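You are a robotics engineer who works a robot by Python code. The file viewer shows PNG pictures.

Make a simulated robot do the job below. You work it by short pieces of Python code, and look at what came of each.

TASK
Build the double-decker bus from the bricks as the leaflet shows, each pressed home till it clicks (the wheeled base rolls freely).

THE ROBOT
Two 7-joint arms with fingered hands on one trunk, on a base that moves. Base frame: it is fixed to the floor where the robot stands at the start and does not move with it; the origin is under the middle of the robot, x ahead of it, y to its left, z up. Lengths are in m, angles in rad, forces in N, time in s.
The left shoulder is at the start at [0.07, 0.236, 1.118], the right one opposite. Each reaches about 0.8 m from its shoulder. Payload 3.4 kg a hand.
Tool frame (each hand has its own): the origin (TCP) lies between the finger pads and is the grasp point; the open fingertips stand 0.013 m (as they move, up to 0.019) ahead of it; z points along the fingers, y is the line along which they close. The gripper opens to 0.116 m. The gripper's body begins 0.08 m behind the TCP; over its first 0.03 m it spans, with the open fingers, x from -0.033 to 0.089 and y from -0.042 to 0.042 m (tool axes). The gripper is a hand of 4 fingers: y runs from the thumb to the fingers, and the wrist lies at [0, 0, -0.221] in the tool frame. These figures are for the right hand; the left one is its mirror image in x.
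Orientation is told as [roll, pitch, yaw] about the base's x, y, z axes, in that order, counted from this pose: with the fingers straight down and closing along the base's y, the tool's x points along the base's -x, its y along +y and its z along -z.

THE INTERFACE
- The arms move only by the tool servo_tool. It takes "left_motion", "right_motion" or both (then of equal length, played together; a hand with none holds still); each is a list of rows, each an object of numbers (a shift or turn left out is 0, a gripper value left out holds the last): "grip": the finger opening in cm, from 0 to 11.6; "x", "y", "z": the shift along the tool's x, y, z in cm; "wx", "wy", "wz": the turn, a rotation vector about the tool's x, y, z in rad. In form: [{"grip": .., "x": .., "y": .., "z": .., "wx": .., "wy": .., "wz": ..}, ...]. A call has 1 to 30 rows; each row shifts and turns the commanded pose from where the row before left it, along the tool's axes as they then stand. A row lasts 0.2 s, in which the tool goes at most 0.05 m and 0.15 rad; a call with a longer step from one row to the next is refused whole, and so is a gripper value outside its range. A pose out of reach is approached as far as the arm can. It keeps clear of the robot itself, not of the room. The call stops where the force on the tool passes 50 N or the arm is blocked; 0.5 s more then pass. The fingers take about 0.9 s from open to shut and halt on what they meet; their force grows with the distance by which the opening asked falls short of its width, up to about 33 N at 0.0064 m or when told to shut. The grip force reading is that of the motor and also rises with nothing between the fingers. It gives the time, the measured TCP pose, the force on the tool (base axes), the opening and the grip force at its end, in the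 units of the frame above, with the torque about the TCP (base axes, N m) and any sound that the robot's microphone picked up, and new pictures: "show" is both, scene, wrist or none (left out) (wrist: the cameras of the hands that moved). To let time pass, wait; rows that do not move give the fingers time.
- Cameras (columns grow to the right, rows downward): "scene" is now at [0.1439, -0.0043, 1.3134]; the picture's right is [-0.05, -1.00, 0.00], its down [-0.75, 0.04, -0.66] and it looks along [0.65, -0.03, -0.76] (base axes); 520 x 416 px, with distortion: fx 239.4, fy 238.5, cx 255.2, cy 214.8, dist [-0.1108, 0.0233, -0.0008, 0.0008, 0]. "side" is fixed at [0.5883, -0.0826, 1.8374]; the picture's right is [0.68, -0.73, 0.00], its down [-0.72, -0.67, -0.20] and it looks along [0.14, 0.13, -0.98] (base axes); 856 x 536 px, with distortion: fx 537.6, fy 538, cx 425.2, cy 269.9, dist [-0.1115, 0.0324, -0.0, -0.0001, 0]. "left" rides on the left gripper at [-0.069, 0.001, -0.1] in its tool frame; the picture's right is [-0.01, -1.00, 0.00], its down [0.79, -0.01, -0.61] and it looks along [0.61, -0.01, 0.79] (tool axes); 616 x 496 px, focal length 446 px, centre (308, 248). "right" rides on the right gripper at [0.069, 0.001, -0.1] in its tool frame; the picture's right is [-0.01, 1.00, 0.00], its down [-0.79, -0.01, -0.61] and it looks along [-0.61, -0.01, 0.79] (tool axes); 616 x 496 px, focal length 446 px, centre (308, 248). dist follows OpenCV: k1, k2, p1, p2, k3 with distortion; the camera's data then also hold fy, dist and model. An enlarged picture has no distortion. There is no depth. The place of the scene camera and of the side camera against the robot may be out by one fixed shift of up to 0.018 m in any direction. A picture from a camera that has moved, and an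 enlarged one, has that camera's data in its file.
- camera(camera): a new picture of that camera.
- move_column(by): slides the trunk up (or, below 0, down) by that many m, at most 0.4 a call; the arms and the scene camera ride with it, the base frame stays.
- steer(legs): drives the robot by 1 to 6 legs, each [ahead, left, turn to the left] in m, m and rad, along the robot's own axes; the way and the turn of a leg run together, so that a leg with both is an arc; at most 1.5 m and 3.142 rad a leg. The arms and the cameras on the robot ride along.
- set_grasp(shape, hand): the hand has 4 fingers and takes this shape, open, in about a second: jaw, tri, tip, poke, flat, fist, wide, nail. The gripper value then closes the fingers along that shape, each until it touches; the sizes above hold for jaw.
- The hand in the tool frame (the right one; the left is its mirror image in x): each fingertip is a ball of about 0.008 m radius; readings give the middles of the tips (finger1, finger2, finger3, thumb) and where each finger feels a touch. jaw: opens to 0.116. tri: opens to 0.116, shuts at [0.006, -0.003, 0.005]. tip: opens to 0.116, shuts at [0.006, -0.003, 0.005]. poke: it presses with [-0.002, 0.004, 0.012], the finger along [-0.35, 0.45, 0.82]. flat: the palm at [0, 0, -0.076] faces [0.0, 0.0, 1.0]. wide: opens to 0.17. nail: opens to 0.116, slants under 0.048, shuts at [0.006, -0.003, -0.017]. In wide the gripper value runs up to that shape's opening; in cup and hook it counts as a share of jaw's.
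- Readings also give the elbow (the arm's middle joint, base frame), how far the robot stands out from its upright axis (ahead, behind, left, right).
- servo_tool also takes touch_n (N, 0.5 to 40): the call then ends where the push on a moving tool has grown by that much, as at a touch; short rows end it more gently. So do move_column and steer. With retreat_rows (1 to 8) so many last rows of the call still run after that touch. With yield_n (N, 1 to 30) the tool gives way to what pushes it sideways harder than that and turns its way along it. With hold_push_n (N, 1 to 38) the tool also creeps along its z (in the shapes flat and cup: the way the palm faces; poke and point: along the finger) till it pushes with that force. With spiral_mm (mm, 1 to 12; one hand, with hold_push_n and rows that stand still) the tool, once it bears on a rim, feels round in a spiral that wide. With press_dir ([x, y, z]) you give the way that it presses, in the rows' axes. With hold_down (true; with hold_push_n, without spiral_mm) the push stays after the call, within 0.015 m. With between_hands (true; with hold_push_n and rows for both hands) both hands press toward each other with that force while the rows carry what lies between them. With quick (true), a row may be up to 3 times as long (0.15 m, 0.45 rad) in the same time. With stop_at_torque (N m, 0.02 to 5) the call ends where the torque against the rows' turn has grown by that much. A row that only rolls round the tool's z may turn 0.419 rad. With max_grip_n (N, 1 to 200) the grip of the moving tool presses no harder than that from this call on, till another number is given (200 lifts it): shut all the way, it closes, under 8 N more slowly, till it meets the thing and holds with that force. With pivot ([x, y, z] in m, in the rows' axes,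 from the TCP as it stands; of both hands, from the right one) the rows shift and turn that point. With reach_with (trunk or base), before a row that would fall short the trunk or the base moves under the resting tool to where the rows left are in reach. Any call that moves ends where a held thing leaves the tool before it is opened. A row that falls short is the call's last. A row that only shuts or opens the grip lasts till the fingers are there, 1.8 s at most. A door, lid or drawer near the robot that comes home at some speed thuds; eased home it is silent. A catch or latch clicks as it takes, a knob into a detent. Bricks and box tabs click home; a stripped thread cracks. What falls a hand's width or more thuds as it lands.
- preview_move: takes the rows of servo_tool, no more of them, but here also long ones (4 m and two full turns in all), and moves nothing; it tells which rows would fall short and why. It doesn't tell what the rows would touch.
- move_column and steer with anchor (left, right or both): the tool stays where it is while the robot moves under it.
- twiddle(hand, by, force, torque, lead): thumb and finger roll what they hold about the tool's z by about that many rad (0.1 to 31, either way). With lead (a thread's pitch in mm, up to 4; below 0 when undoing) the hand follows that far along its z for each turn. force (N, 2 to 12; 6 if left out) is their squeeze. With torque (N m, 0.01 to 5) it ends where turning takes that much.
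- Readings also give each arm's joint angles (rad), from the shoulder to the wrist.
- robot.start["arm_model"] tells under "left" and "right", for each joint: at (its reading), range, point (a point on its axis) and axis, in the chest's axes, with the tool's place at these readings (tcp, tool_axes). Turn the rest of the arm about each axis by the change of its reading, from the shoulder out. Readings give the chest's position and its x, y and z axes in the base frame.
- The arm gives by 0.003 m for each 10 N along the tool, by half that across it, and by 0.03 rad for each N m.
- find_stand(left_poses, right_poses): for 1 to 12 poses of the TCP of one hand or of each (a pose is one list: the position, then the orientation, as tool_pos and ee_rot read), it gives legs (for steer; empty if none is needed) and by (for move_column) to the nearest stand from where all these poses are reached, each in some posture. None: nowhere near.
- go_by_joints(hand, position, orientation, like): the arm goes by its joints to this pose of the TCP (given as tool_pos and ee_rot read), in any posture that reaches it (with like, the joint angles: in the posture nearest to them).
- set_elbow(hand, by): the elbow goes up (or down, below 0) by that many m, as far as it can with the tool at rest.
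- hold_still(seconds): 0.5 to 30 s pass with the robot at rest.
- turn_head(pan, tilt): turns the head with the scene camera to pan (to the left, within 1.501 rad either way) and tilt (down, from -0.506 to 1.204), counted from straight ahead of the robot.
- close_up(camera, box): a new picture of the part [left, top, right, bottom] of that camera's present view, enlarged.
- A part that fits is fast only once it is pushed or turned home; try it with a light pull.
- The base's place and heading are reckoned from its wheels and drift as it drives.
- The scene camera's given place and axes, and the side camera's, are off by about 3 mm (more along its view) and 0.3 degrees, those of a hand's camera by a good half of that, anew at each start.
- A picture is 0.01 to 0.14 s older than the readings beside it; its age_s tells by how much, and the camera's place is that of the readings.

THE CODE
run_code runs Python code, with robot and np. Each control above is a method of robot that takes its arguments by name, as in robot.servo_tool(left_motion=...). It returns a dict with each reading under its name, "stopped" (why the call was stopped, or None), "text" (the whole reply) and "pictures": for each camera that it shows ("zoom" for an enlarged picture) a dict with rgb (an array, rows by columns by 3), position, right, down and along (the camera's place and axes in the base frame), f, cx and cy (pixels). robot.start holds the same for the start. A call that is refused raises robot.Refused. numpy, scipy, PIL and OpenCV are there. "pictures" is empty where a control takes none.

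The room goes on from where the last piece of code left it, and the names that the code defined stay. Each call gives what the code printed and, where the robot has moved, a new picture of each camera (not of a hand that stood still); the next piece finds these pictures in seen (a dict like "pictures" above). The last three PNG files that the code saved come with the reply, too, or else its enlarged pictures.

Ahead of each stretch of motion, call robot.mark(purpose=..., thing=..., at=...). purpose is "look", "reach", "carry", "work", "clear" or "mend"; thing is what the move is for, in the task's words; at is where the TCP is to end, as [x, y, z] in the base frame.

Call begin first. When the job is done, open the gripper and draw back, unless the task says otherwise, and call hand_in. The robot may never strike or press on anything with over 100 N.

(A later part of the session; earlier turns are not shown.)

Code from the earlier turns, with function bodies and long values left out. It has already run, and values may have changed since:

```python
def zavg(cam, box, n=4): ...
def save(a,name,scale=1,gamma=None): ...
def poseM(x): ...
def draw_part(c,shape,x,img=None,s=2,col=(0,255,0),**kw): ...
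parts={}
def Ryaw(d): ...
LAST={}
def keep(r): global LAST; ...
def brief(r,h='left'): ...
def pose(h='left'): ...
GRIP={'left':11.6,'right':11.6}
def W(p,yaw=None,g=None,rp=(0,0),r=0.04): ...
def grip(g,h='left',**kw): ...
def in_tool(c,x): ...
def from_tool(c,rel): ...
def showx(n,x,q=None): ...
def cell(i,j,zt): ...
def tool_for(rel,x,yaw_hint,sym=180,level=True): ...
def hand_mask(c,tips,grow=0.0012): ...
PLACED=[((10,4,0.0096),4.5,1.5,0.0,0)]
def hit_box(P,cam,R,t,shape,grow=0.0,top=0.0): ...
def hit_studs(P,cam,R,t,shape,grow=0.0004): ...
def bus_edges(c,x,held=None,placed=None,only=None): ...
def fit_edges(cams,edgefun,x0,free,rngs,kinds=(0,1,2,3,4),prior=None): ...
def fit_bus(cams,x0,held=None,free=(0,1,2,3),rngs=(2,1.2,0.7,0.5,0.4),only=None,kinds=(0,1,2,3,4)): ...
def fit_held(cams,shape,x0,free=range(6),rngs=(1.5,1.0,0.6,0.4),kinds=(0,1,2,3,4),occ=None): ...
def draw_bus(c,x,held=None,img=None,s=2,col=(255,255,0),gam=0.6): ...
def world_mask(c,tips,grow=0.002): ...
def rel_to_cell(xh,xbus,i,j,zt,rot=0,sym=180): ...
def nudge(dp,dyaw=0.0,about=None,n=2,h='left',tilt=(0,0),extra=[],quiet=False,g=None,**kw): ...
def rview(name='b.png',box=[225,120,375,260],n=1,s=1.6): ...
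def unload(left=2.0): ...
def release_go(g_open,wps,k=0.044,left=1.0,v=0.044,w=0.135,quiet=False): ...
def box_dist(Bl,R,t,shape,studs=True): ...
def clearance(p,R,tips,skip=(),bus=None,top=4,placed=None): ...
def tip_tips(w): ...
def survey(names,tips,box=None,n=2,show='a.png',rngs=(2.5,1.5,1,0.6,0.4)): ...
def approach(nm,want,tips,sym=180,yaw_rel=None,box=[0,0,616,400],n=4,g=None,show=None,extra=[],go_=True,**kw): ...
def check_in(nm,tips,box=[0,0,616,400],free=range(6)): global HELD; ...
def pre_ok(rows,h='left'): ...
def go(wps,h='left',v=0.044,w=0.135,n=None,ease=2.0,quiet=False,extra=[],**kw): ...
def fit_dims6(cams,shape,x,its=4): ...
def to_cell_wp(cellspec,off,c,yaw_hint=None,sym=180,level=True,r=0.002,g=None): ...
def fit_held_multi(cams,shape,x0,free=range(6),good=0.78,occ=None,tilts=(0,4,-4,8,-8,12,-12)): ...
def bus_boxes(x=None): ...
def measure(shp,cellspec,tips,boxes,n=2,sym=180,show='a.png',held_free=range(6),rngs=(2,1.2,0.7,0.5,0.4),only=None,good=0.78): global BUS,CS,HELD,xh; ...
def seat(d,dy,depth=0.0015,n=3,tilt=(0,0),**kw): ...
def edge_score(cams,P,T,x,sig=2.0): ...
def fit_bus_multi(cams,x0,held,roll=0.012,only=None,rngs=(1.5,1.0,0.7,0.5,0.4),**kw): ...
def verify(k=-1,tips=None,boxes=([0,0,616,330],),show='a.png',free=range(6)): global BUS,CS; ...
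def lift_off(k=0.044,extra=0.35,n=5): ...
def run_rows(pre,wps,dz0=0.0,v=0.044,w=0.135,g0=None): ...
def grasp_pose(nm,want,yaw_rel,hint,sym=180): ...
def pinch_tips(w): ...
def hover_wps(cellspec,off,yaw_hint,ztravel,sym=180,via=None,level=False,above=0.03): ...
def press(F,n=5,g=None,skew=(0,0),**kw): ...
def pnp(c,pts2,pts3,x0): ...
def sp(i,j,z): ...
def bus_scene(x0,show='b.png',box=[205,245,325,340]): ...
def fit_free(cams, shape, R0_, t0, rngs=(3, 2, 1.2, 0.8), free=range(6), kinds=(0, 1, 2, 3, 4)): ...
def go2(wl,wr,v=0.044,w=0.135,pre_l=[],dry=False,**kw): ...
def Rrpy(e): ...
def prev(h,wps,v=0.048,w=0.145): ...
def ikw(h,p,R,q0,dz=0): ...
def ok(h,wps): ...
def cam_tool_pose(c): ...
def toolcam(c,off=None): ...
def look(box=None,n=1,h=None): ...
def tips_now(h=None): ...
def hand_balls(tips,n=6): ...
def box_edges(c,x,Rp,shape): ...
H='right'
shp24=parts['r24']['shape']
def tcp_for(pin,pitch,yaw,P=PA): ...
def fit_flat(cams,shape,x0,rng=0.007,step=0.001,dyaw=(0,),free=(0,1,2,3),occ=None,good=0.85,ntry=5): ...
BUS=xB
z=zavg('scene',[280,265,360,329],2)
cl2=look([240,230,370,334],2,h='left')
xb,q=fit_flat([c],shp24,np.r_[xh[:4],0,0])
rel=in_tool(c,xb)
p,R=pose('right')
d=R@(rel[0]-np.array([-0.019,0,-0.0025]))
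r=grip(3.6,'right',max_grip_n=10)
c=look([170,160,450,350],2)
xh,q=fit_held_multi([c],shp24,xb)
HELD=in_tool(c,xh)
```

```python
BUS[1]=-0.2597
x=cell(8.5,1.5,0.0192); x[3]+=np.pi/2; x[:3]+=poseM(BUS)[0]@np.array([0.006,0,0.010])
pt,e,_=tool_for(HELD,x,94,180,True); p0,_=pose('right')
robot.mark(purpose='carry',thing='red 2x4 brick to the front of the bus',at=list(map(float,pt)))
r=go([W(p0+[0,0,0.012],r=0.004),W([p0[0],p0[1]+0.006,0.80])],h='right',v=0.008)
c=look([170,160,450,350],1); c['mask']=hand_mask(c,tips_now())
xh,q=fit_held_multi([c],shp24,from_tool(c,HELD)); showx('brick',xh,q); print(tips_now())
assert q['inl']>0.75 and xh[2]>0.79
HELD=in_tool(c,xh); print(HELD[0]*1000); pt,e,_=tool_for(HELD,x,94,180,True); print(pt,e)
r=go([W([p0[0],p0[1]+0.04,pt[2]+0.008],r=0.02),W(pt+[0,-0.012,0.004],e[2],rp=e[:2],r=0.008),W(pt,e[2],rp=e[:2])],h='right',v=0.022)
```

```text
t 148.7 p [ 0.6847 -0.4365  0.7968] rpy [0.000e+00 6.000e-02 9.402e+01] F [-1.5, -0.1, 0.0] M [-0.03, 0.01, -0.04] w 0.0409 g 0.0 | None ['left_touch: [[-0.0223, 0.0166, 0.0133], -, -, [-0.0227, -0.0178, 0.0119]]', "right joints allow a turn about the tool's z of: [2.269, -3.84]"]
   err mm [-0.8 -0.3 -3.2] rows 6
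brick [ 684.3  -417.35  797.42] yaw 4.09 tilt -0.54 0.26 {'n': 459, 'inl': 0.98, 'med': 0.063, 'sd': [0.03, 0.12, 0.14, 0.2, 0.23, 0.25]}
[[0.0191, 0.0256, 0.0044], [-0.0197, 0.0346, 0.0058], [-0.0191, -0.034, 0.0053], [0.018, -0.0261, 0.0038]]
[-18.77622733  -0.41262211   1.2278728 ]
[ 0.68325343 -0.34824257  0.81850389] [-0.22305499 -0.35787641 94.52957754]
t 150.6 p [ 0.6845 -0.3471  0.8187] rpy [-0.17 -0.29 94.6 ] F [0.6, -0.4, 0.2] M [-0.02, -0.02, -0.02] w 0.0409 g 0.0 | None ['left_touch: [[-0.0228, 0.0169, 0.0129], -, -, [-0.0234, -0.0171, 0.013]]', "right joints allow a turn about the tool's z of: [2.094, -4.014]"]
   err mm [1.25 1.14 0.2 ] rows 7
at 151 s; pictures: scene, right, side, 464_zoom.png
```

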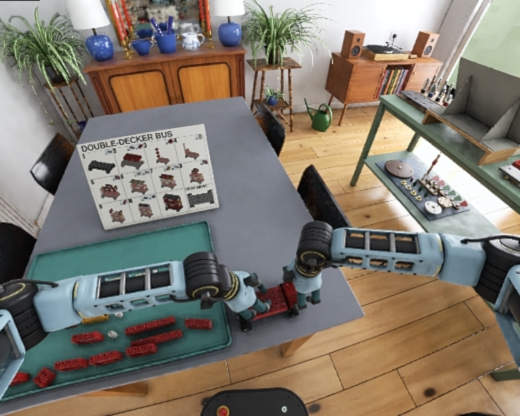

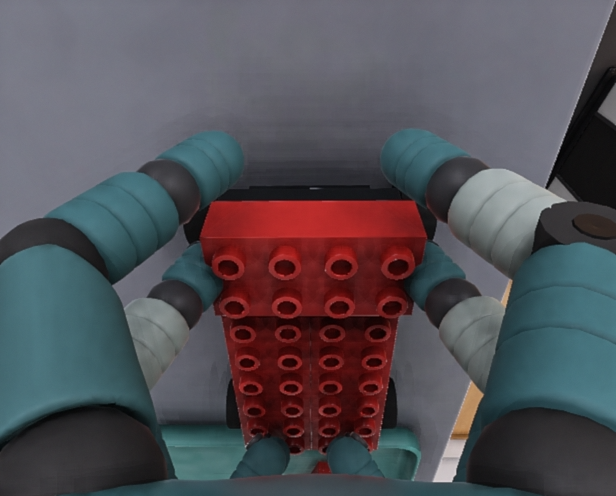

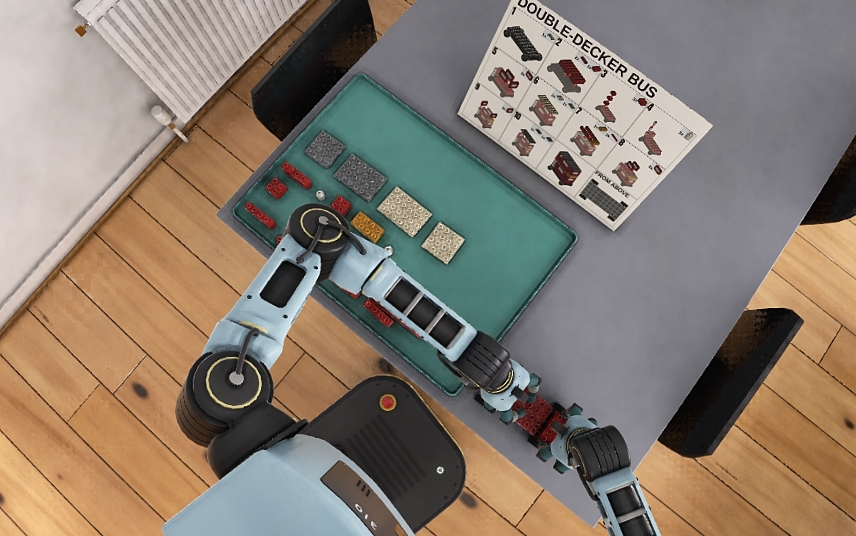

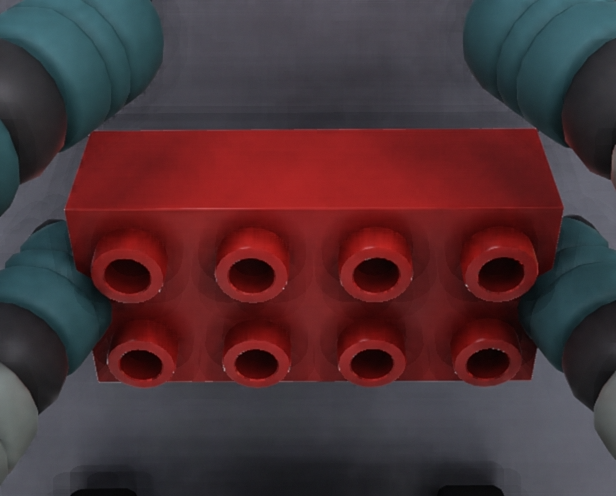

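```python
brief(LAST,'left'); print(tips_now())
CSPEC=(8.5,1.5,0.0192,1)
d,dy=measure(shp24,CSPEC,tips_now(),[[160,175,460,440]])
```

```text
t 150.6 p [ 0.6765 -0.2383  0.8339] rpy [-0.17 29.74 94.88] F [-1.3, -0.1, 6.3] M [0.08, 0.06, 0.01] w 0.0164 g 0.1 | None ['left_touch: [[-0.0228, 0.0169, 0.0129], -, -, [-0.0234, -0.0171, 0.013]]', "right joints allow a turn about the tool's z of: [2.094, -4.014]"]
[[0.0191, 0.0256, 0.0044], [-0.0188, 0.0328, 0.0053], [-0.0192, -0.0329, 0.0064], [0.018, -0.0261, 0.0038]]
held [ 682.9  -328.76  818.95] yaw 4.64 tilt -0.06 0.28 {'n': 432, 'inl': 0.94, 'med': 0.042, 'sd': [0.03, 0.1, 0.12, 0.19, 0.21, 0.23]}
bus  [ 678.19 -257.59  789.56] yaw -85.35 tilt 0.00 0.00 {'n': 778, 'inl': 0.83, 'med': 0.093, 'sd': [0.03, 0.15, 0.11, 0.07]}
off along/across/up [ 7.32 -1.08 10.19] yaw -0.01 in hand [-18.45  -0.33   0.86]
at 151 s; pictures: a.png
```

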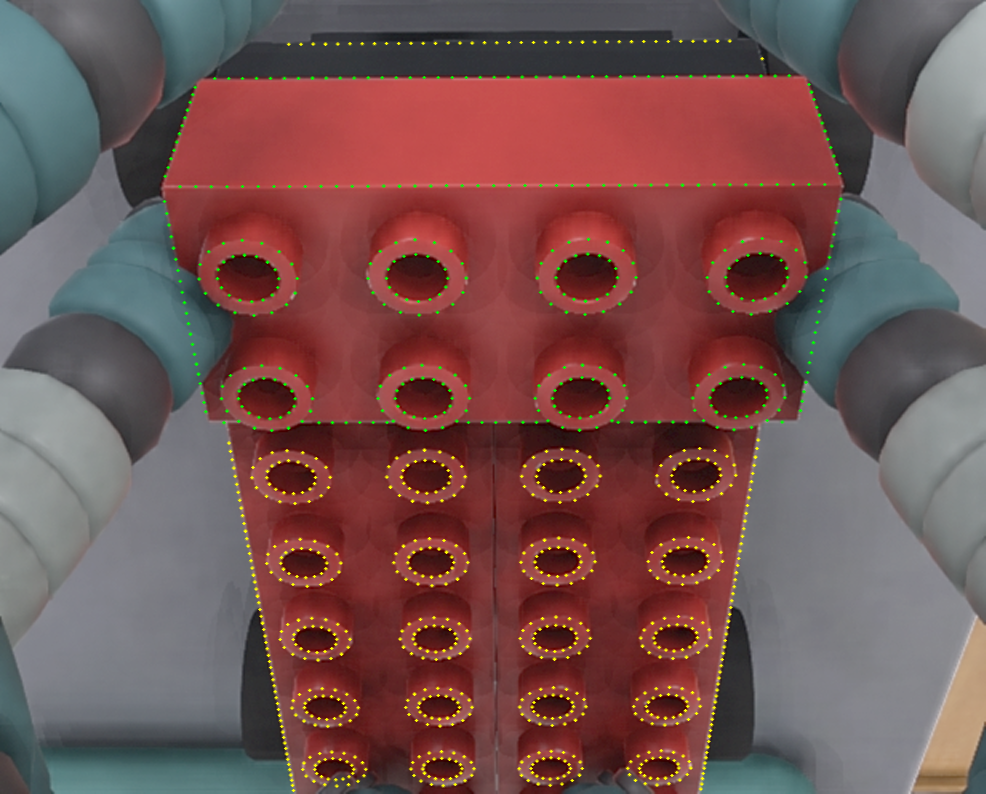

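```python
Rb,_=poseM(BUS)
robot.mark(purpose='carry',thing='red 2x4 brick onto the front studs',at=list(map(float,pose('right')[0]-Rb@d)))
r=nudge(-Rb@(d-np.array([0.0006,0,0.0055])),-dy,about=xh[:3],n=3,h='right'); print(tips_now())
d,dy=measure(shp24,CSPEC,tips_now(),[[160,175,460,440]])
```

```text
t 151.7 p [ 0.684  -0.3408  0.8139] rpy [-0.17 -0.29 94.6 ] F [0.0, -0.4, 0.1] M [0.02, -0.01, -0.02] w 0.0409 g 0.0 | None ['left_touch: [[-0.0231, 0.0171, 0.0132], -, -, [-0.0223, -0.0184, 0.0111]]', "right joints allow a turn about the tool's z of: [2.094, -4.014]"]
[[0.0191, 0.0256, 0.0044], [-0.0188, 0.0328, 0.0053], [-0.0192, -0.0329, 0.0064], [0.018, -0.0261, 0.0038]]
held [ 683.25 -322.45  813.66] yaw 4.63 tilt -0.15 0.24 {'n': 431, 'inl': 0.93, 'med': 0.038, 'sd': [0.03, 0.1, 0.11, 0.18, 0.21, 0.22]}
bus  [ 677.91 -257.87  789.41] yaw -85.35 tilt 0.00 0.00 {'n': 762, 'inl': 0.86, 'med': 0.078, 'sd': [0.03, 0.09, 0.07, 0.06]}
off along/across/up [0.8  0.09 5.05] yaw -0.02 in hand [-18.44  -0.34   0.87]
at 152 s; pictures: scene, right, side, a.png
```

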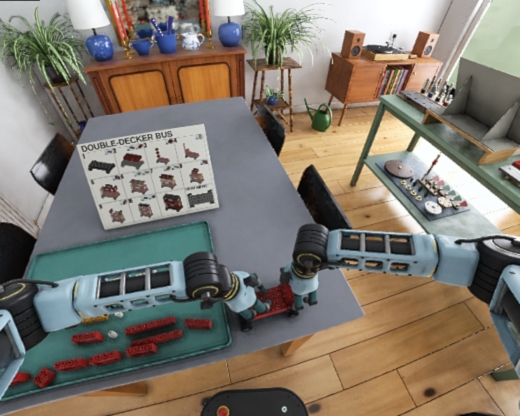

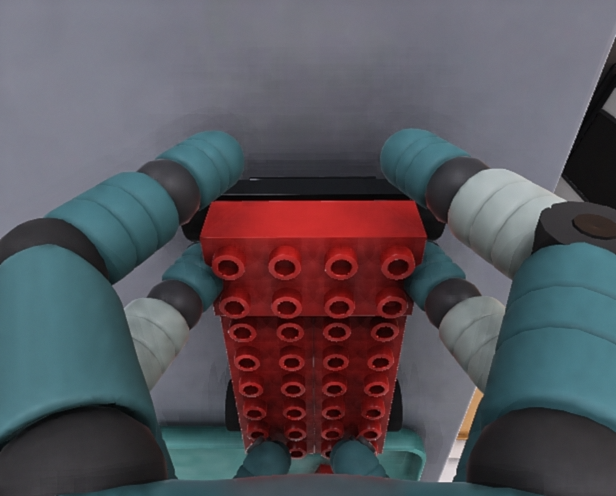

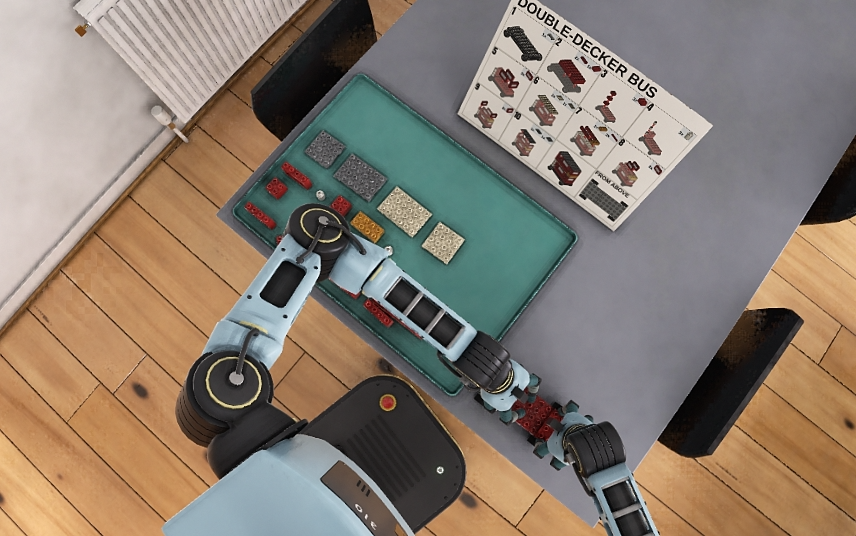

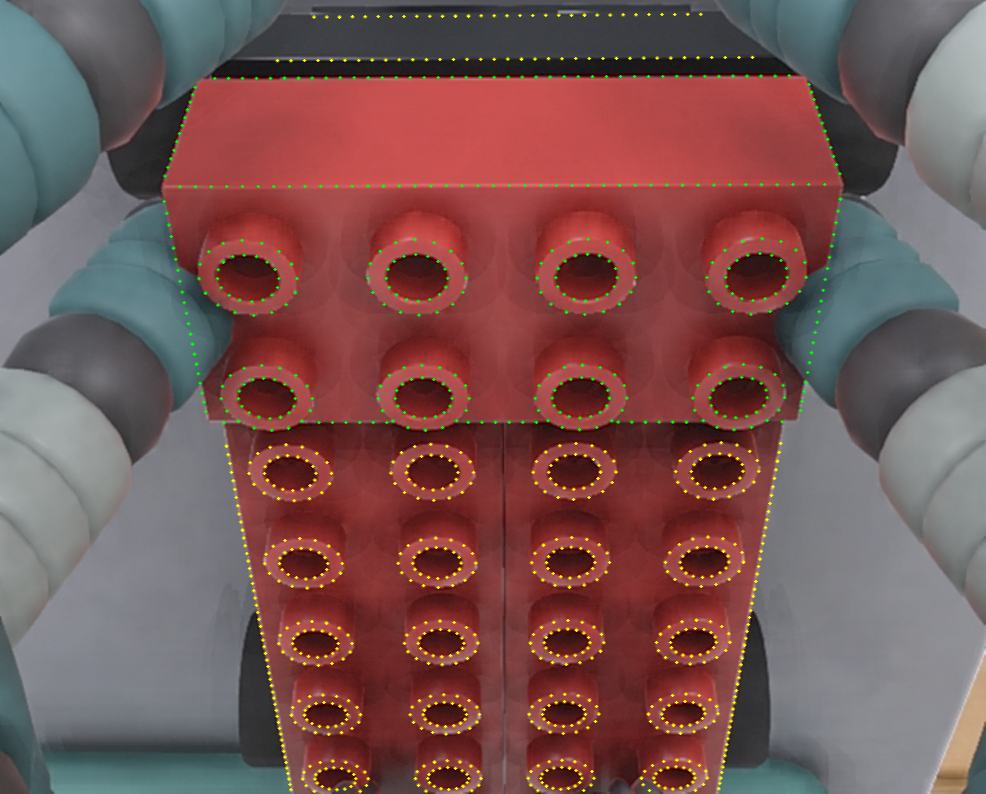

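```python
def seat(d,dy,depth=0.0015,n=3,tilt=(0,0),h=None,**kw):
    h=h or H
    Rb,_=poseM(BUS); p,R=pose(h); down=d[2]-depth; first=min(0.0008,max(down,0))
    rest=R.T@np.array([0,0,-(down-first)/n])*100
    ex=[dict(x=0.0)]+[dict(x=float(rest[0]),y=float(rest[1]),z=float(rest[2])) for _ in range(n)]
    return nudge(-Rb@np.array([d[0],d[1],first]),-dy,about=xh[:3],n=1,tilt=tilt,extra=ex,h=h,**kw)
def press(F,n=5,g=None,skew=(0,0),h=None,**kw):
    h=h or H
    p,R=pose(h); dw=np.array([skew[0],skew[1],-1.]); dn=R.T@dw/np.linalg.norm(dw); rows=[dict(z=0.0) for _ in range(n)]
    if g is not None: rows[0]['grip']=g; GRIP[h]=g
    if dn[2]<0.9998: kw['press_dir']=[float(v) for v in dn]
    r=keep(robot.servo_tool(**{h+'_motion':rows},hold_push_n=F,**kw)); brief(r,h); return 'click' in r['text']
robot.mark(purpose='work',thing='press the red 2x4 brick home',at=list(map(float,pose('right')[0]-[0,0,0.005])))
r=seat(d-np.array([0.0001,0,0]),dy,depth=0.001); print(tips_now())
d,dy=measure(shp24,CSPEC,tips_now(),[[160,175,460,440]]); brief(LAST,'left')
```

```text
t 153.3 p [ 0.6839 -0.3394  0.8114] rpy [-0.23 -0.34 94.65] F [0.0, -0.7, 5.2] M [0.1, -0.05, 0.0] w 0.0407 g 0.0 | None ['left_touch: [[-0.0227, 0.0168, 0.0129], -, -, [-0.0223, -0.0185, 0.0124]]', "right joints allow a turn about the tool's z of: [2.094, -4.014]"]
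[[0.0191, 0.0256, 0.0044], [-0.0188, 0.0328, 0.0053], [-0.0192, -0.0329, 0.0064], [0.018, -0.0261, 0.0038]]
held [ 683.7  -320.97  812.29] yaw 4.67 tilt -0.40 0.16 {'n': 434, 'inl': 0.98, 'med': 0.043, 'sd': [0.03, 0.1, 0.11, 0.18, 0.22, 0.22]}
bus  [ 678.44 -257.04  789.52] yaw -85.36 tilt 0.00 0.00 {'n': 748, 'inl': 0.86, 'med': 0.081, 'sd': [0.04, 0.09, 0.08, 0.07]}
off along/across/up [0.14 0.07 3.58] yaw 0.03 in hand [-18.51  -0.32   0.51]
t 153.3 p [ 0.6764 -0.238   0.8339] rpy [-0.29 29.56 94.82] F [0.0, -0.6, 5.7] M [0.06, 0.04, -0.02] w 0.0169 g 0.1 | None ['left_touch: [[-0.0227, 0.0168, 0.0129], -, -, [-0.0223, -0.0185, 0.0124]]', "right joints allow a turn about the tool's z of: [2.094, -4.014]"]
at 153 s; pictures: scene, side, a.png
```

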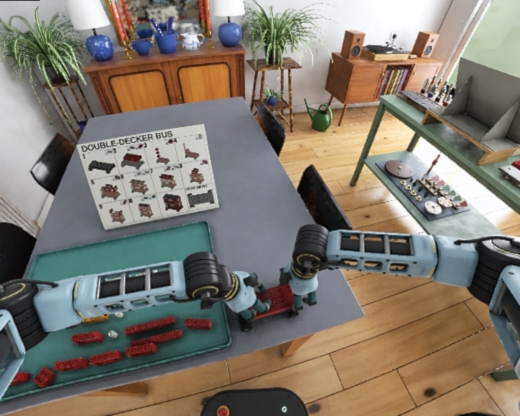

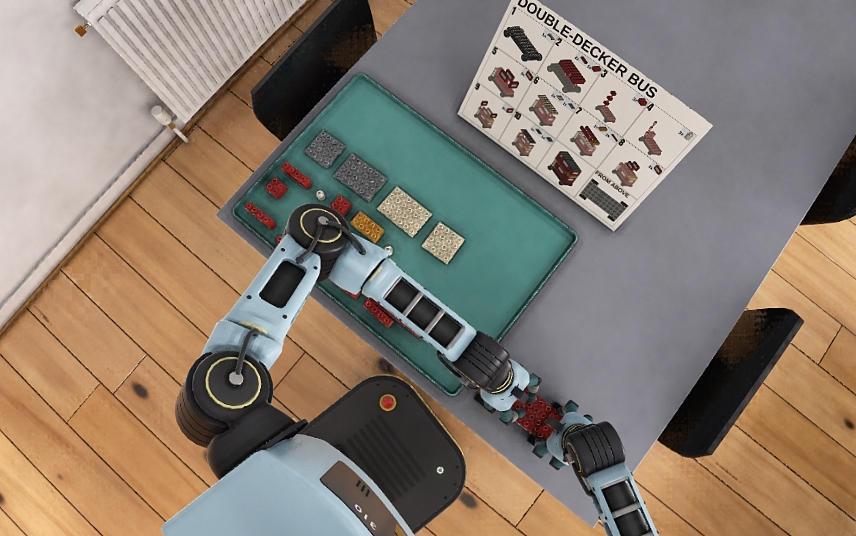

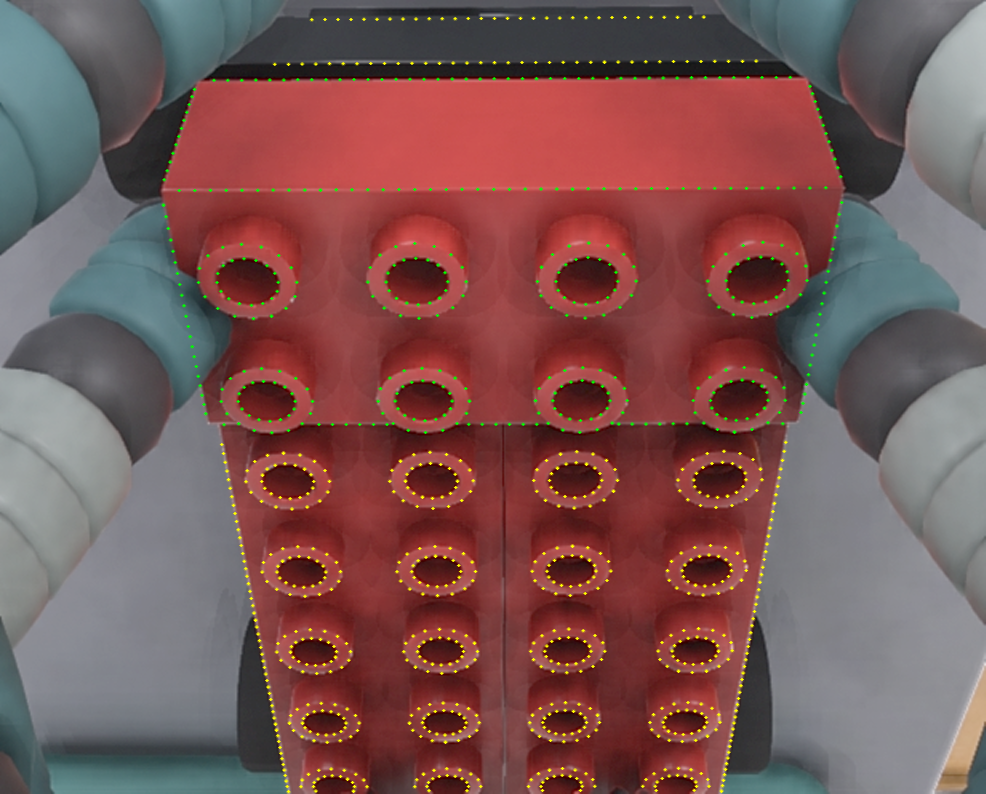

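```python
ck=press(24,5); print(ck,tips_now()); brief(LAST,'left')
d,dy=measure(shp24,CSPEC,tips_now(),[[160,175,460,440]])
```

```text
t 154.9 p [ 0.6842 -0.338   0.8087] rpy [-0.29 -0.92 94.6 ] F [-0.5, -1.1, 18.9] M [0.35, 0.08, -0.01] w 0.0407 g 0.0 | None ['left_mean force: [0.0, 1.2, 6.62]', 'left_touch: [[-0.0228, 0.0173, 0.0131], -, -, [-0.0222, -0.018, 0.0128]]', "right joints allow a turn about the tool's z of: [2.094, -4.014]"]
False [[0.0191, 0.0256, 0.0044], [-0.0188, 0.0328, 0.0053], [-0.0187, -0.0334, 0.0046], [0.018, -0.0261, 0.0038]]
t 154.9 p [ 0.676  -0.2372  0.8346] rpy [-0.34 29.45 94.82] F [0.0, 1.0, 6.8] M [0.09, 0.04, 0.01] w 0.0164 g 0.0 | None ['left_mean force: [0.0, 1.2, 6.62]', 'left_touch: [[-0.0228, 0.0173, 0.0131], -, -, [-0.0222, -0.018, 0.0128]]', "right joints allow a turn about the tool's z of: [2.094, -4.014]"]
held [ 683.54 -319.04  808.9 ] yaw 4.63 tilt -1.55 -0.11 {'n': 418, 'inl': 0.96, 'med': 0.044, 'sd': [0.03, 0.11, 0.12, 0.19, 0.23, 0.21]}
bus  [ 678.37 -255.68  789.38] yaw -85.32 tilt 0.00 0.00 {'n': 638, 'inl': 0.84, 'med': 0.08, 'sd': [0.04, 0.15, 0.11, 0.08]}
off along/across/up [-0.44 -0.03  0.32] yaw -0.05 in hand [-18.72  -0.27  -0.48]
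at 155 s; pictures: scene, right, side, a.png
```

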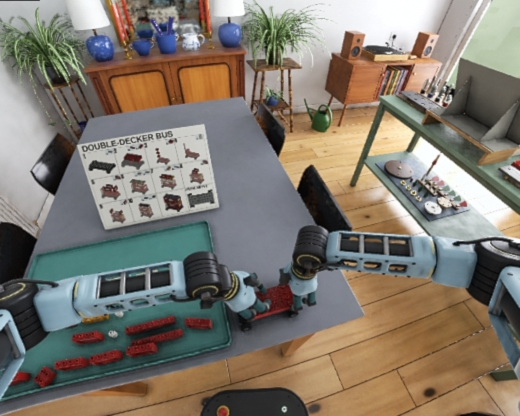

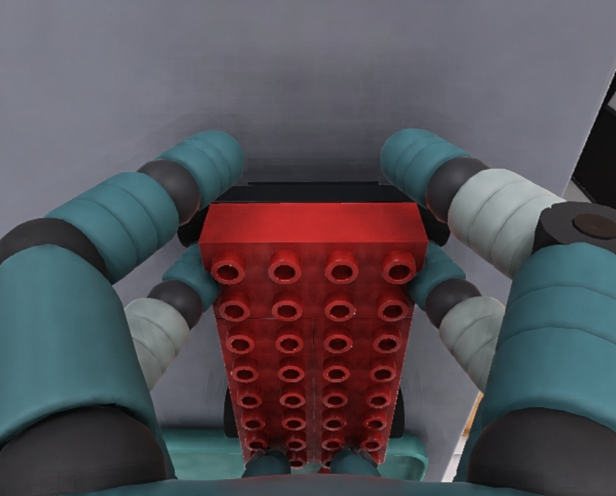

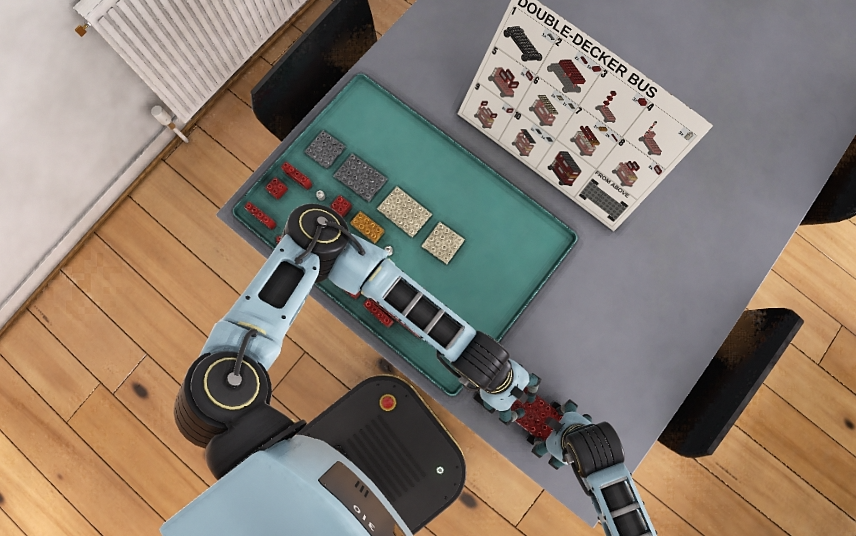

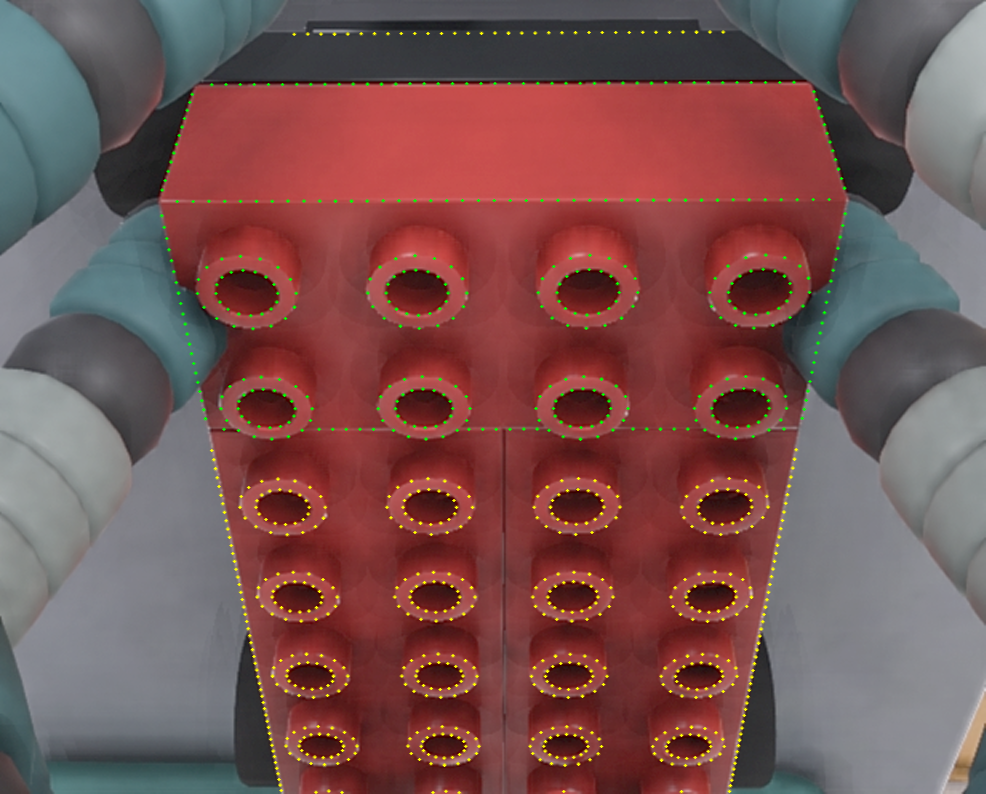

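```python
ck=press(29,5); print(ck,tips_now()); brief(LAST,'left')
d,dy=measure(shp24,CSPEC,tips_now(),[[160,175,460,440]])
```

```text
t 156.3 p [ 0.6842 -0.3382  0.8069] rpy [-0.46 -1.32 94.77] F [-2.3, -2.1, 28.7] M [0.51, 0.07, 0.05] w 0.0406 g 0.1 | None ['left_mean force: [0.63, 1.69, 6.08]', 'left_touch: [[-0.0235, 0.0183, 0.0144], -, -, [-0.0229, -0.0175, 0.0148]]', "right joints allow a turn about the tool's z of: [2.094, -4.014]", 'heard: click']
True [[0.0191, 0.0256, 0.0044], [-0.0188, 0.0328, 0.0053], [-0.0187, -0.0334, 0.0046], [0.018, -0.0261, 0.0038]]
t 156.3 p [ 0.6758 -0.2369  0.835 ] rpy [-0.52 29.62 94.71] F [0.9, 2.8, 6.0] M [0.11, -0.02, 0.02] w 0.0156 g 0.0 | None ['left_mean force: [0.63, 1.69, 6.08]', 'left_touch: [[-0.0235, 0.0183, 0.0144], -, -, [-0.0229, -0.0175, 0.0148]]', "right joints allow a turn about the tool's z of: [2.094, -4.014]", 'heard: click']
held [ 682.42 -319.96  809.37] yaw 4.62 tilt -0.29 0.11 {'n': 437, 'inl': 0.98, 'med': 0.047, 'sd': [0.03, 0.11, 0.11, 0.2, 0.22, 0.22]}
bus  [ 677.18 -256.09  790.17] yaw -85.34 tilt 0.00 0.00 {'n': 633, 'inl': 0.85, 'med': 0.076, 'sd': [0.04, 0.16, 0.11, 0.08]}
off along/across/up [ 0.09  0.03 -0.  ] yaw -0.04 in hand [-1.855e+01  1.000e-02 -1.310e+00]
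at 156 s; pictures: scene, side, a.png
```

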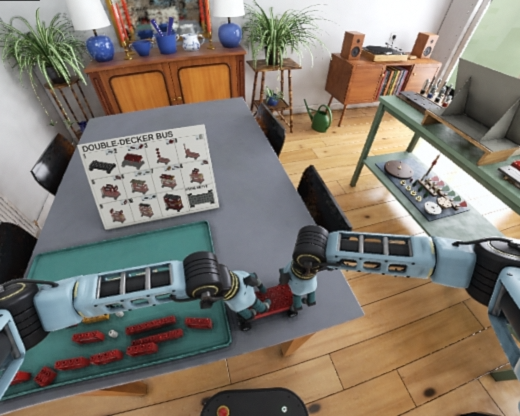

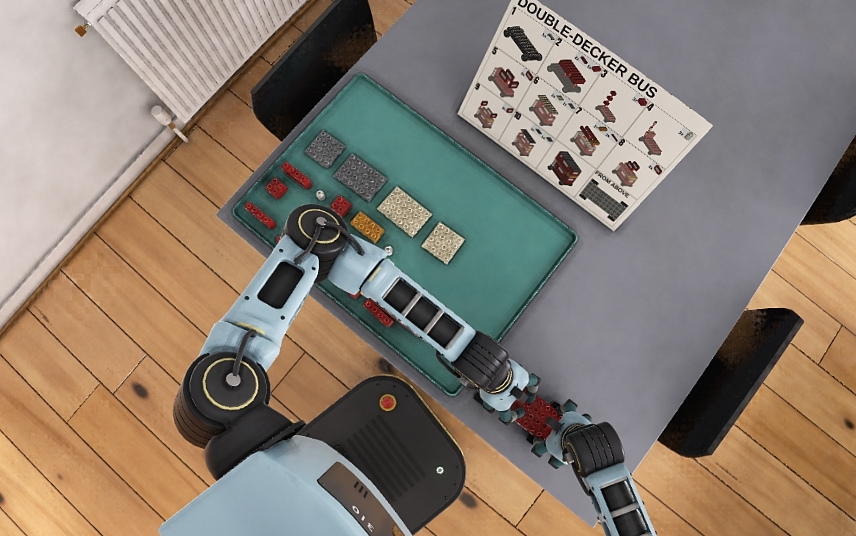

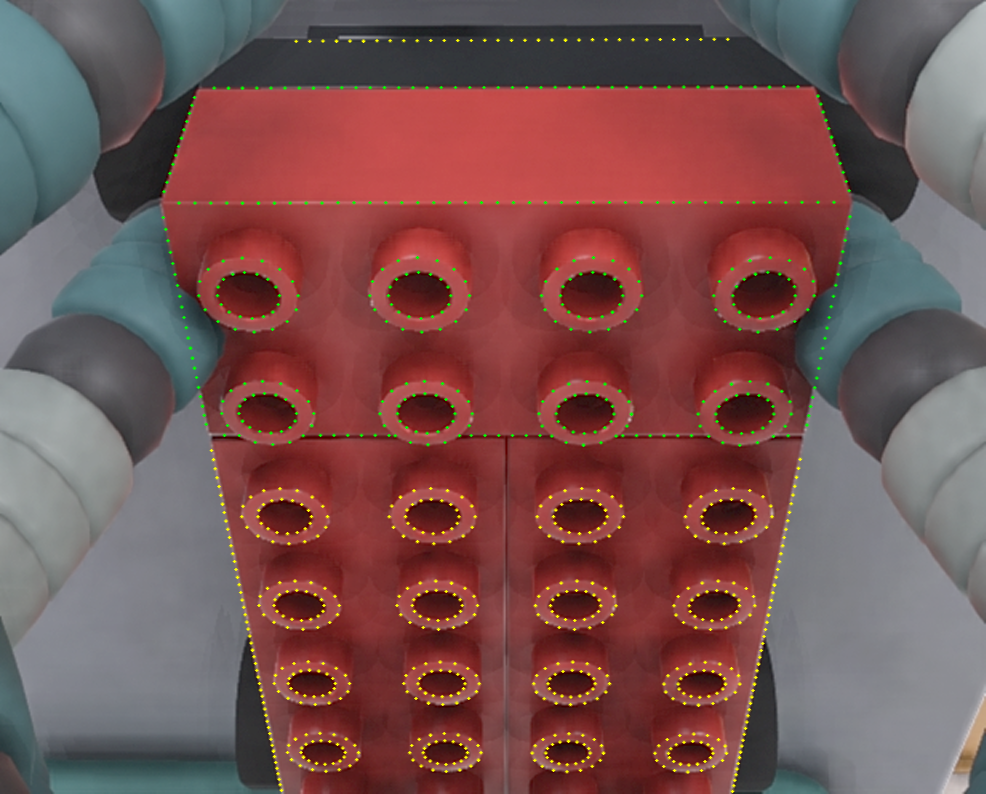

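```python
PLACED.append((shp24,8.5,1.5,0.0192,1))
robot.mark(purpose='work',thing='hold the bus down by the red 2x4 brick',at=list(map(float,pose('right')[0])))
press(5,6,hold_down=True); brief(LAST,'left')
for k,v in parts.items(): print(k,v['shape'],np.round(v['x'][:3],4),np.degrees(v['x'][3]).round(1),[kk for kk in v if kk not in('shape','x')])
```

```text
t 157.9 p [ 0.6841 -0.3397  0.8081] rpy [-0.34 -0.46 94.6 ] F [1.1, -1.0, 4.2] M [0.1, -0.04, 0.01] w 0.0409 g 0.1 | None ['left_mean force: [-0.24, 0.73, 7.29]', 'left_touch: [[-0.0226, 0.0174, 0.0139], -, -, [-0.0231, -0.0169, 0.0137]]', "right joints allow a turn about the tool's z of: [2.094, -4.014]"]
t 157.9 p [ 0.6782 -0.2385  0.8355] rpy [-6.000e-02  2.962e+01  9.494e+01] F [-0.9, 1.4, 7.4] M [0.09, 0.18, -0.01] w 0.0157 g 0.1 | None ['left_mean force: [-0.24, 0.73, 7.29]', 'left_touch: [[-0.0226, 0.0174, 0.0139], -, -, [-0.0231, -0.0169, 0.0137]]', "right joints allow a turn about the tool's z of: [2.094, -4.014]"]
g44 (4, 4, 0.0064) [0.794  0.3969 0.7674] -84.1 []
g46 (6, 4, 0.0064) [0.8001 0.2957 0.7674] -84.2 []
t46 (6, 4, 0.0064) [0.8085 0.1751 0.7674] -87.0 []
t44 (4, 4, 0.0064) [0.8136 0.0706 0.7674] -83.4 []
wA (4, 1, 0.0384) [0.7092 0.3917 0.7994] -84.9 []
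wB (4, 1, 0.0384) [0.5945 0.3854 0.7976] -84.6 []
wC (4, 1, 0.0384) [0.6659 0.2082 0.7951] -89.5 []
wD (4, 1, 0.0384) [0.6069 0.2375 0.7974] -88.5 []
wE (4, 1, 0.0384) [0.612  0.1536 0.7994] -84.5 []
wF (4, 1, 0.0384) [0.6174 0.0653 0.7994] -88.4 []
wG (4, 1, 0.0384) [ 0.6594 -0.0779  0.7994] -103.0 []
sA (2, 2, 0.0192) [0.6601 0.4079 0.7789] -87.8 []
sB (2, 2, 0.0192) [0.6078 0.3137 0.7794] -86.3 []
sC (2, 2, 0.0192) [0.7258 0.2784 0.7802] -85.7 []
y24 (4, 2, 0.0192) [0.7311 0.2064 0.7802] -86.3 []
r24 (4, 2, 0.0192) [0.7384 0.0764 0.78  ] -82.9 []
l8A (8, 1, 0.0192) [0.6787 0.0504 0.7802] -84.6 []
l8B (8, 1, 0.0192) [0.6409 0.032  0.7802] -84.7 []
cA (1, 1, 0.0192, True) [0.7139 0.3269 0.7802] 0.0 []
cB (1, 1, 0.0192, True) [0.725  0.1402 0.7802] 0.0 []
cC (1, 1, 0.0192, True) [0.6712 0.1497 0.7802] 0.0 []
at 158 s; pictures: scene, side
```

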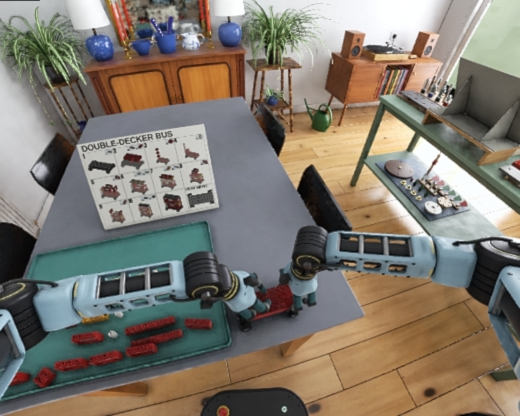

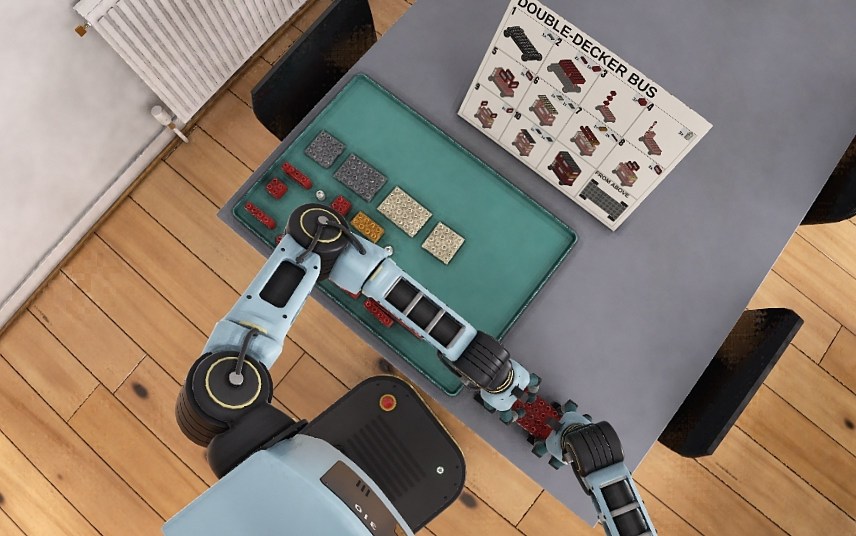

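```python
parts.pop('r24',None)
z=zavg('scene',[0,336,100,416],4); z['position']=np.array(z['position'])+[0.0074,-0.0056,-0.0005]
x0=parts['sB']['x'].copy(); x0[:2]=[0.60,0.31]; x0[2]=0.7802
xb,q=fit_flat([z],parts['sB']['shape'],x0,rng=0.014,step=0.002,dyaw=range(0,90,8),free=(0,1,3)); showx('sB',xb,q)
im=draw_part(z,parts['sB']['shape'],xb,s=1.5)
for nm in ('wB','wD','sA'):
    x_,q=fit_flat([z],parts[nm]['shape'],parts[nm]['x'],rng=0.004,step=0.002,free=(0,1,3)); showx(nm,x_,q); im=draw_part(z,parts[nm]['shape'],x_,im,s=1.5)
save(im,'a.png'); parts['sB']['x']=xb
def tips2(wc,wa,h='left'):
    """camera-side pair at half-gap wc, away pair at wa (tip centres)"""
    s=-1 if h=='left' else 1
    return [[s*0.019,wc,0.005],[-s*0.019,wa,0.005],[-s*0.019,-wa,0.005],[s*0.019,-wc,0.005]]
for nm in ('sA','sB','sC'):
    x=parts[nm]['x']
    for k in range(4):
        yw=(np.degrees(x[3])+90*k+40)%360-40
        if yw>215: continue
        for px in (0.019,-0.019):
            R=Ryaw(yw); p=x[:3]-R@np.array([px,0,-0.001])
            print(nm,round(yw),'away' if px>0 else 'cam ',clearance(p,R,tips2(0.030,0.030),skip=(nm,),top=2),clearance(p,R,tips2(0.012,0.020) if px>0 else tips2(0.020,0.010),skip=(nm,),top=1))
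```

```text
sB [592.36 305.19 780.2 ] yaw -34.42 tilt 0.00 0.00 {'n': 341, 'inl': 0.69, 'med': 0.144, 'sd': [0.04, 0.06, 0.15]}
wB [595.75 380.47 797.64] yaw -83.80 tilt 0.00 0.00 {'n': 190, 'inl': 0.44, 'med': 0.152, 'sd': [0.12, 0.13, 0.27]}
wD [610.02 238.05 797.43] yaw -88.50 tilt 0.00 0.00 {'n': 390, 'inl': 0.65, 'med': 0.128, 'sd': [0.03, 0.05, 0.07]}
sA [657.95 403.79 778.9 ] yaw -85.41 tilt 0.00 0.00 {'n': 206, 'inl': 0.25, 'med': 0.262, 'sd': [0.13, 0.12, 0.48]}
sA 2 away [(-6.0, 'wA', 3), (29.2, 'cA', 3)] [(-7.1, 'wA', 0)]
sA 2 cam  [(9.5, 'wB', 2), (31.8, 'wA', 3)] [(9.8, 'wB', 2)]
sA 92 away [(-11.4, 'wA', 2), (5.5, 'wB', 1)] [(-8.1, 'wA', 2)]
sA 92 cam  [(-11.4, 'wA', 3), (3.7, 'wB', 1)] [(-8.1, 'wA', 3)]
sA 182 away [(9.5, 'wB', 0), (31.8, 'wA', 1)] [(9.8, 'wB', 0)]
sA 182 cam  [(-6.0, 'wA', 1), (29.2, 'cA', 1)] [(-7.2, 'wA', 2)]
sB -34 away [(-15.7, 'wD', 3), (8.2, 'wB', 1)] [(-14.5, 'wD', 3)]
sB -34 cam  [(-5.8, 'wB', 1), (17.2, 'wD', 3)] [(1.2, 'wB', 1)]
sB 56 away [(-7.6, 'wB', 0), (8.0, 'wD', 2)] [(-9.8, 'wB', 0)]
sB 56 cam  [(-13.3, 'wD', 2), (29.6, 'wB', 0)] [(-6.4, 'wD', 2)]
sB 146 away [(-5.8, 'wB', 3), (17.2, 'wD', 1)] [(0.5, 'wB', 3)]
sB 146 cam  [(-15.7, 'wD', 1), (8.2, 'wB', 3)] [(-13.7, 'wD', 1)]
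sC 4 away [(-2.3, 'y24', 2), (0.4, 'g46', 0)] [(0.7, 'g46', 0)]
sC 4 cam  [(-2.3, 'y24', 3), (0.5, 'cA', 0)] [(4.1, 'y24', 3)]
sC 94 away [(6.4, 'g46', 3), (8.7, 'cA', 0)] [(-4.0, 'cA', 0)]
sC 94 cam  [(3.4, 'wC', 1), (6.0, 'y24', 2)] [(-6.2, 'y24', 1)]
sC 184 away [(-2.3, 'y24', 1), (0.5, 'cA', 2)] [(4.1, 'y24', 1)]
sC 184 cam  [(-2.3, 'y24', 0), (0.4, 'g46', 2)] [(0.7, 'g46', 2)]
at 158 s; pictures: a.png
```

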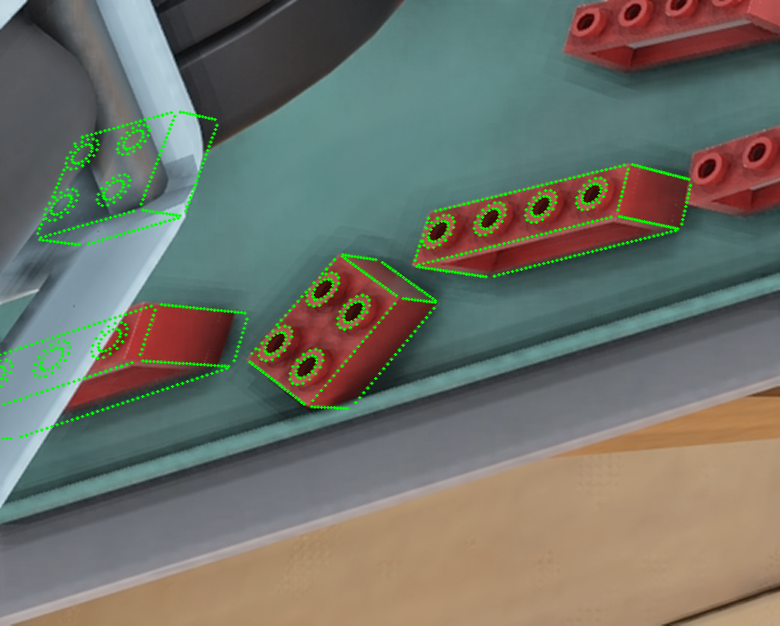

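```python
H='left'
def gtool(x,px,yaw,pitch,depth=0.0075,off=(0,0,0)):
    R=Rrpy([0,pitch,yaw]); return np.array(x[:3])+np.array(off)-[0,0,depth]-R@np.array([px,0,0.005]),R
def near_yaw(x,hint,sym=90): return hint+(np.degrees(x[3])-hint+sym/2)%sym-sym/2
def lift_rows(h='left',k=0.044,extra=0.3):
    p,R=pose(h); F=LAST[h+'_ft_force'][2]; dz=max(0,F*k); u=R.T@[0,0,1.]
    fr=[0.5,0.35,0.15] if dz<0.5 else [0.35,0.3,0.2,0.1,0.05]
    return [dict(zip('xyz',map(float,u*s))) for s in [dz*f for f in fr]+[extra*0.35,extra*0.65]],extra/100
yw=near_yaw(parts['sA']['x'],182); pg,Rg=gtool(parts['sA']['x'],0.019,yw,0); print(pg,yw)
pre,dz0=lift_rows()
p0,_=pose('left')
wps=[W(p0+[0,0.01,0.04],95,rp=(0,25),r=0.03),W([0.71,0.08,0.89],140,rp=(0,5),r=0.15),W(pg+[0,0,0.075],yw,4.4,r=0.03),W(pg+[0,0,0.04],yw,4.4)]
print(prev('left',wps))
robot.mark(purpose='reach',thing='first red 2x2 brick',at=list(map(float,pg)))
r=run_rows(pre,wps,dz0); brief(r,'right')
o,c=survey(['sA','wA','wB'],tips_now())
```

```text
[0.6411338 0.4072103 0.7763981] 182.22140738335975
(17, 'every row is in reach')
t 164.1 p [0.6386 0.4055 0.8129] rpy [ 2.3000e-01  1.1000e-01 -1.7767e+02] F [-0.3, -0.2, 0.0] M [0.02, 0.01, 0.0] w 0.0434 g 0.1 | None ["left joints allow a turn about the tool's z of: [4.363, -1.571]"]
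   err mm [-2.53 -1.71 -3.5 ] rows 24
t 164.1 p [ 0.6854 -0.3377  0.8091] rpy [-0.34 -0.46 94.6 ] F [0.4, 0.1, 3.8] M [0.12, -0.01, 0.04] w 0.0405 g 0.0 | None ["left joints allow a turn about the tool's z of: [4.363, -1.571]"]
sA [662.7 408.1 779. ] d [2.6 0.2 0.1] -88.0 {'n': 309, 'inl': 0.73, 'med': 0.114, 'sd': [0.29, 0.05, 0.4, 0.24]}
wA [711.  392.1 798. ] d [ 1.8  0.4 -1.4] -84.4 {'n': 320, 'inl': 0.7, 'med': 0.139, 'sd': [0.28, 0.06, 0.23, 0.22]}
wB [593.8 385.3 798.7] d [-0.7 -0.1  1.1] -81.8 {'n': 209, 'inl': 0.5, 'med': 0.112, 'sd': [0.1, 0.08, 0.3, 0.19]}
at 164 s; pictures: scene, left, side, a.png
```

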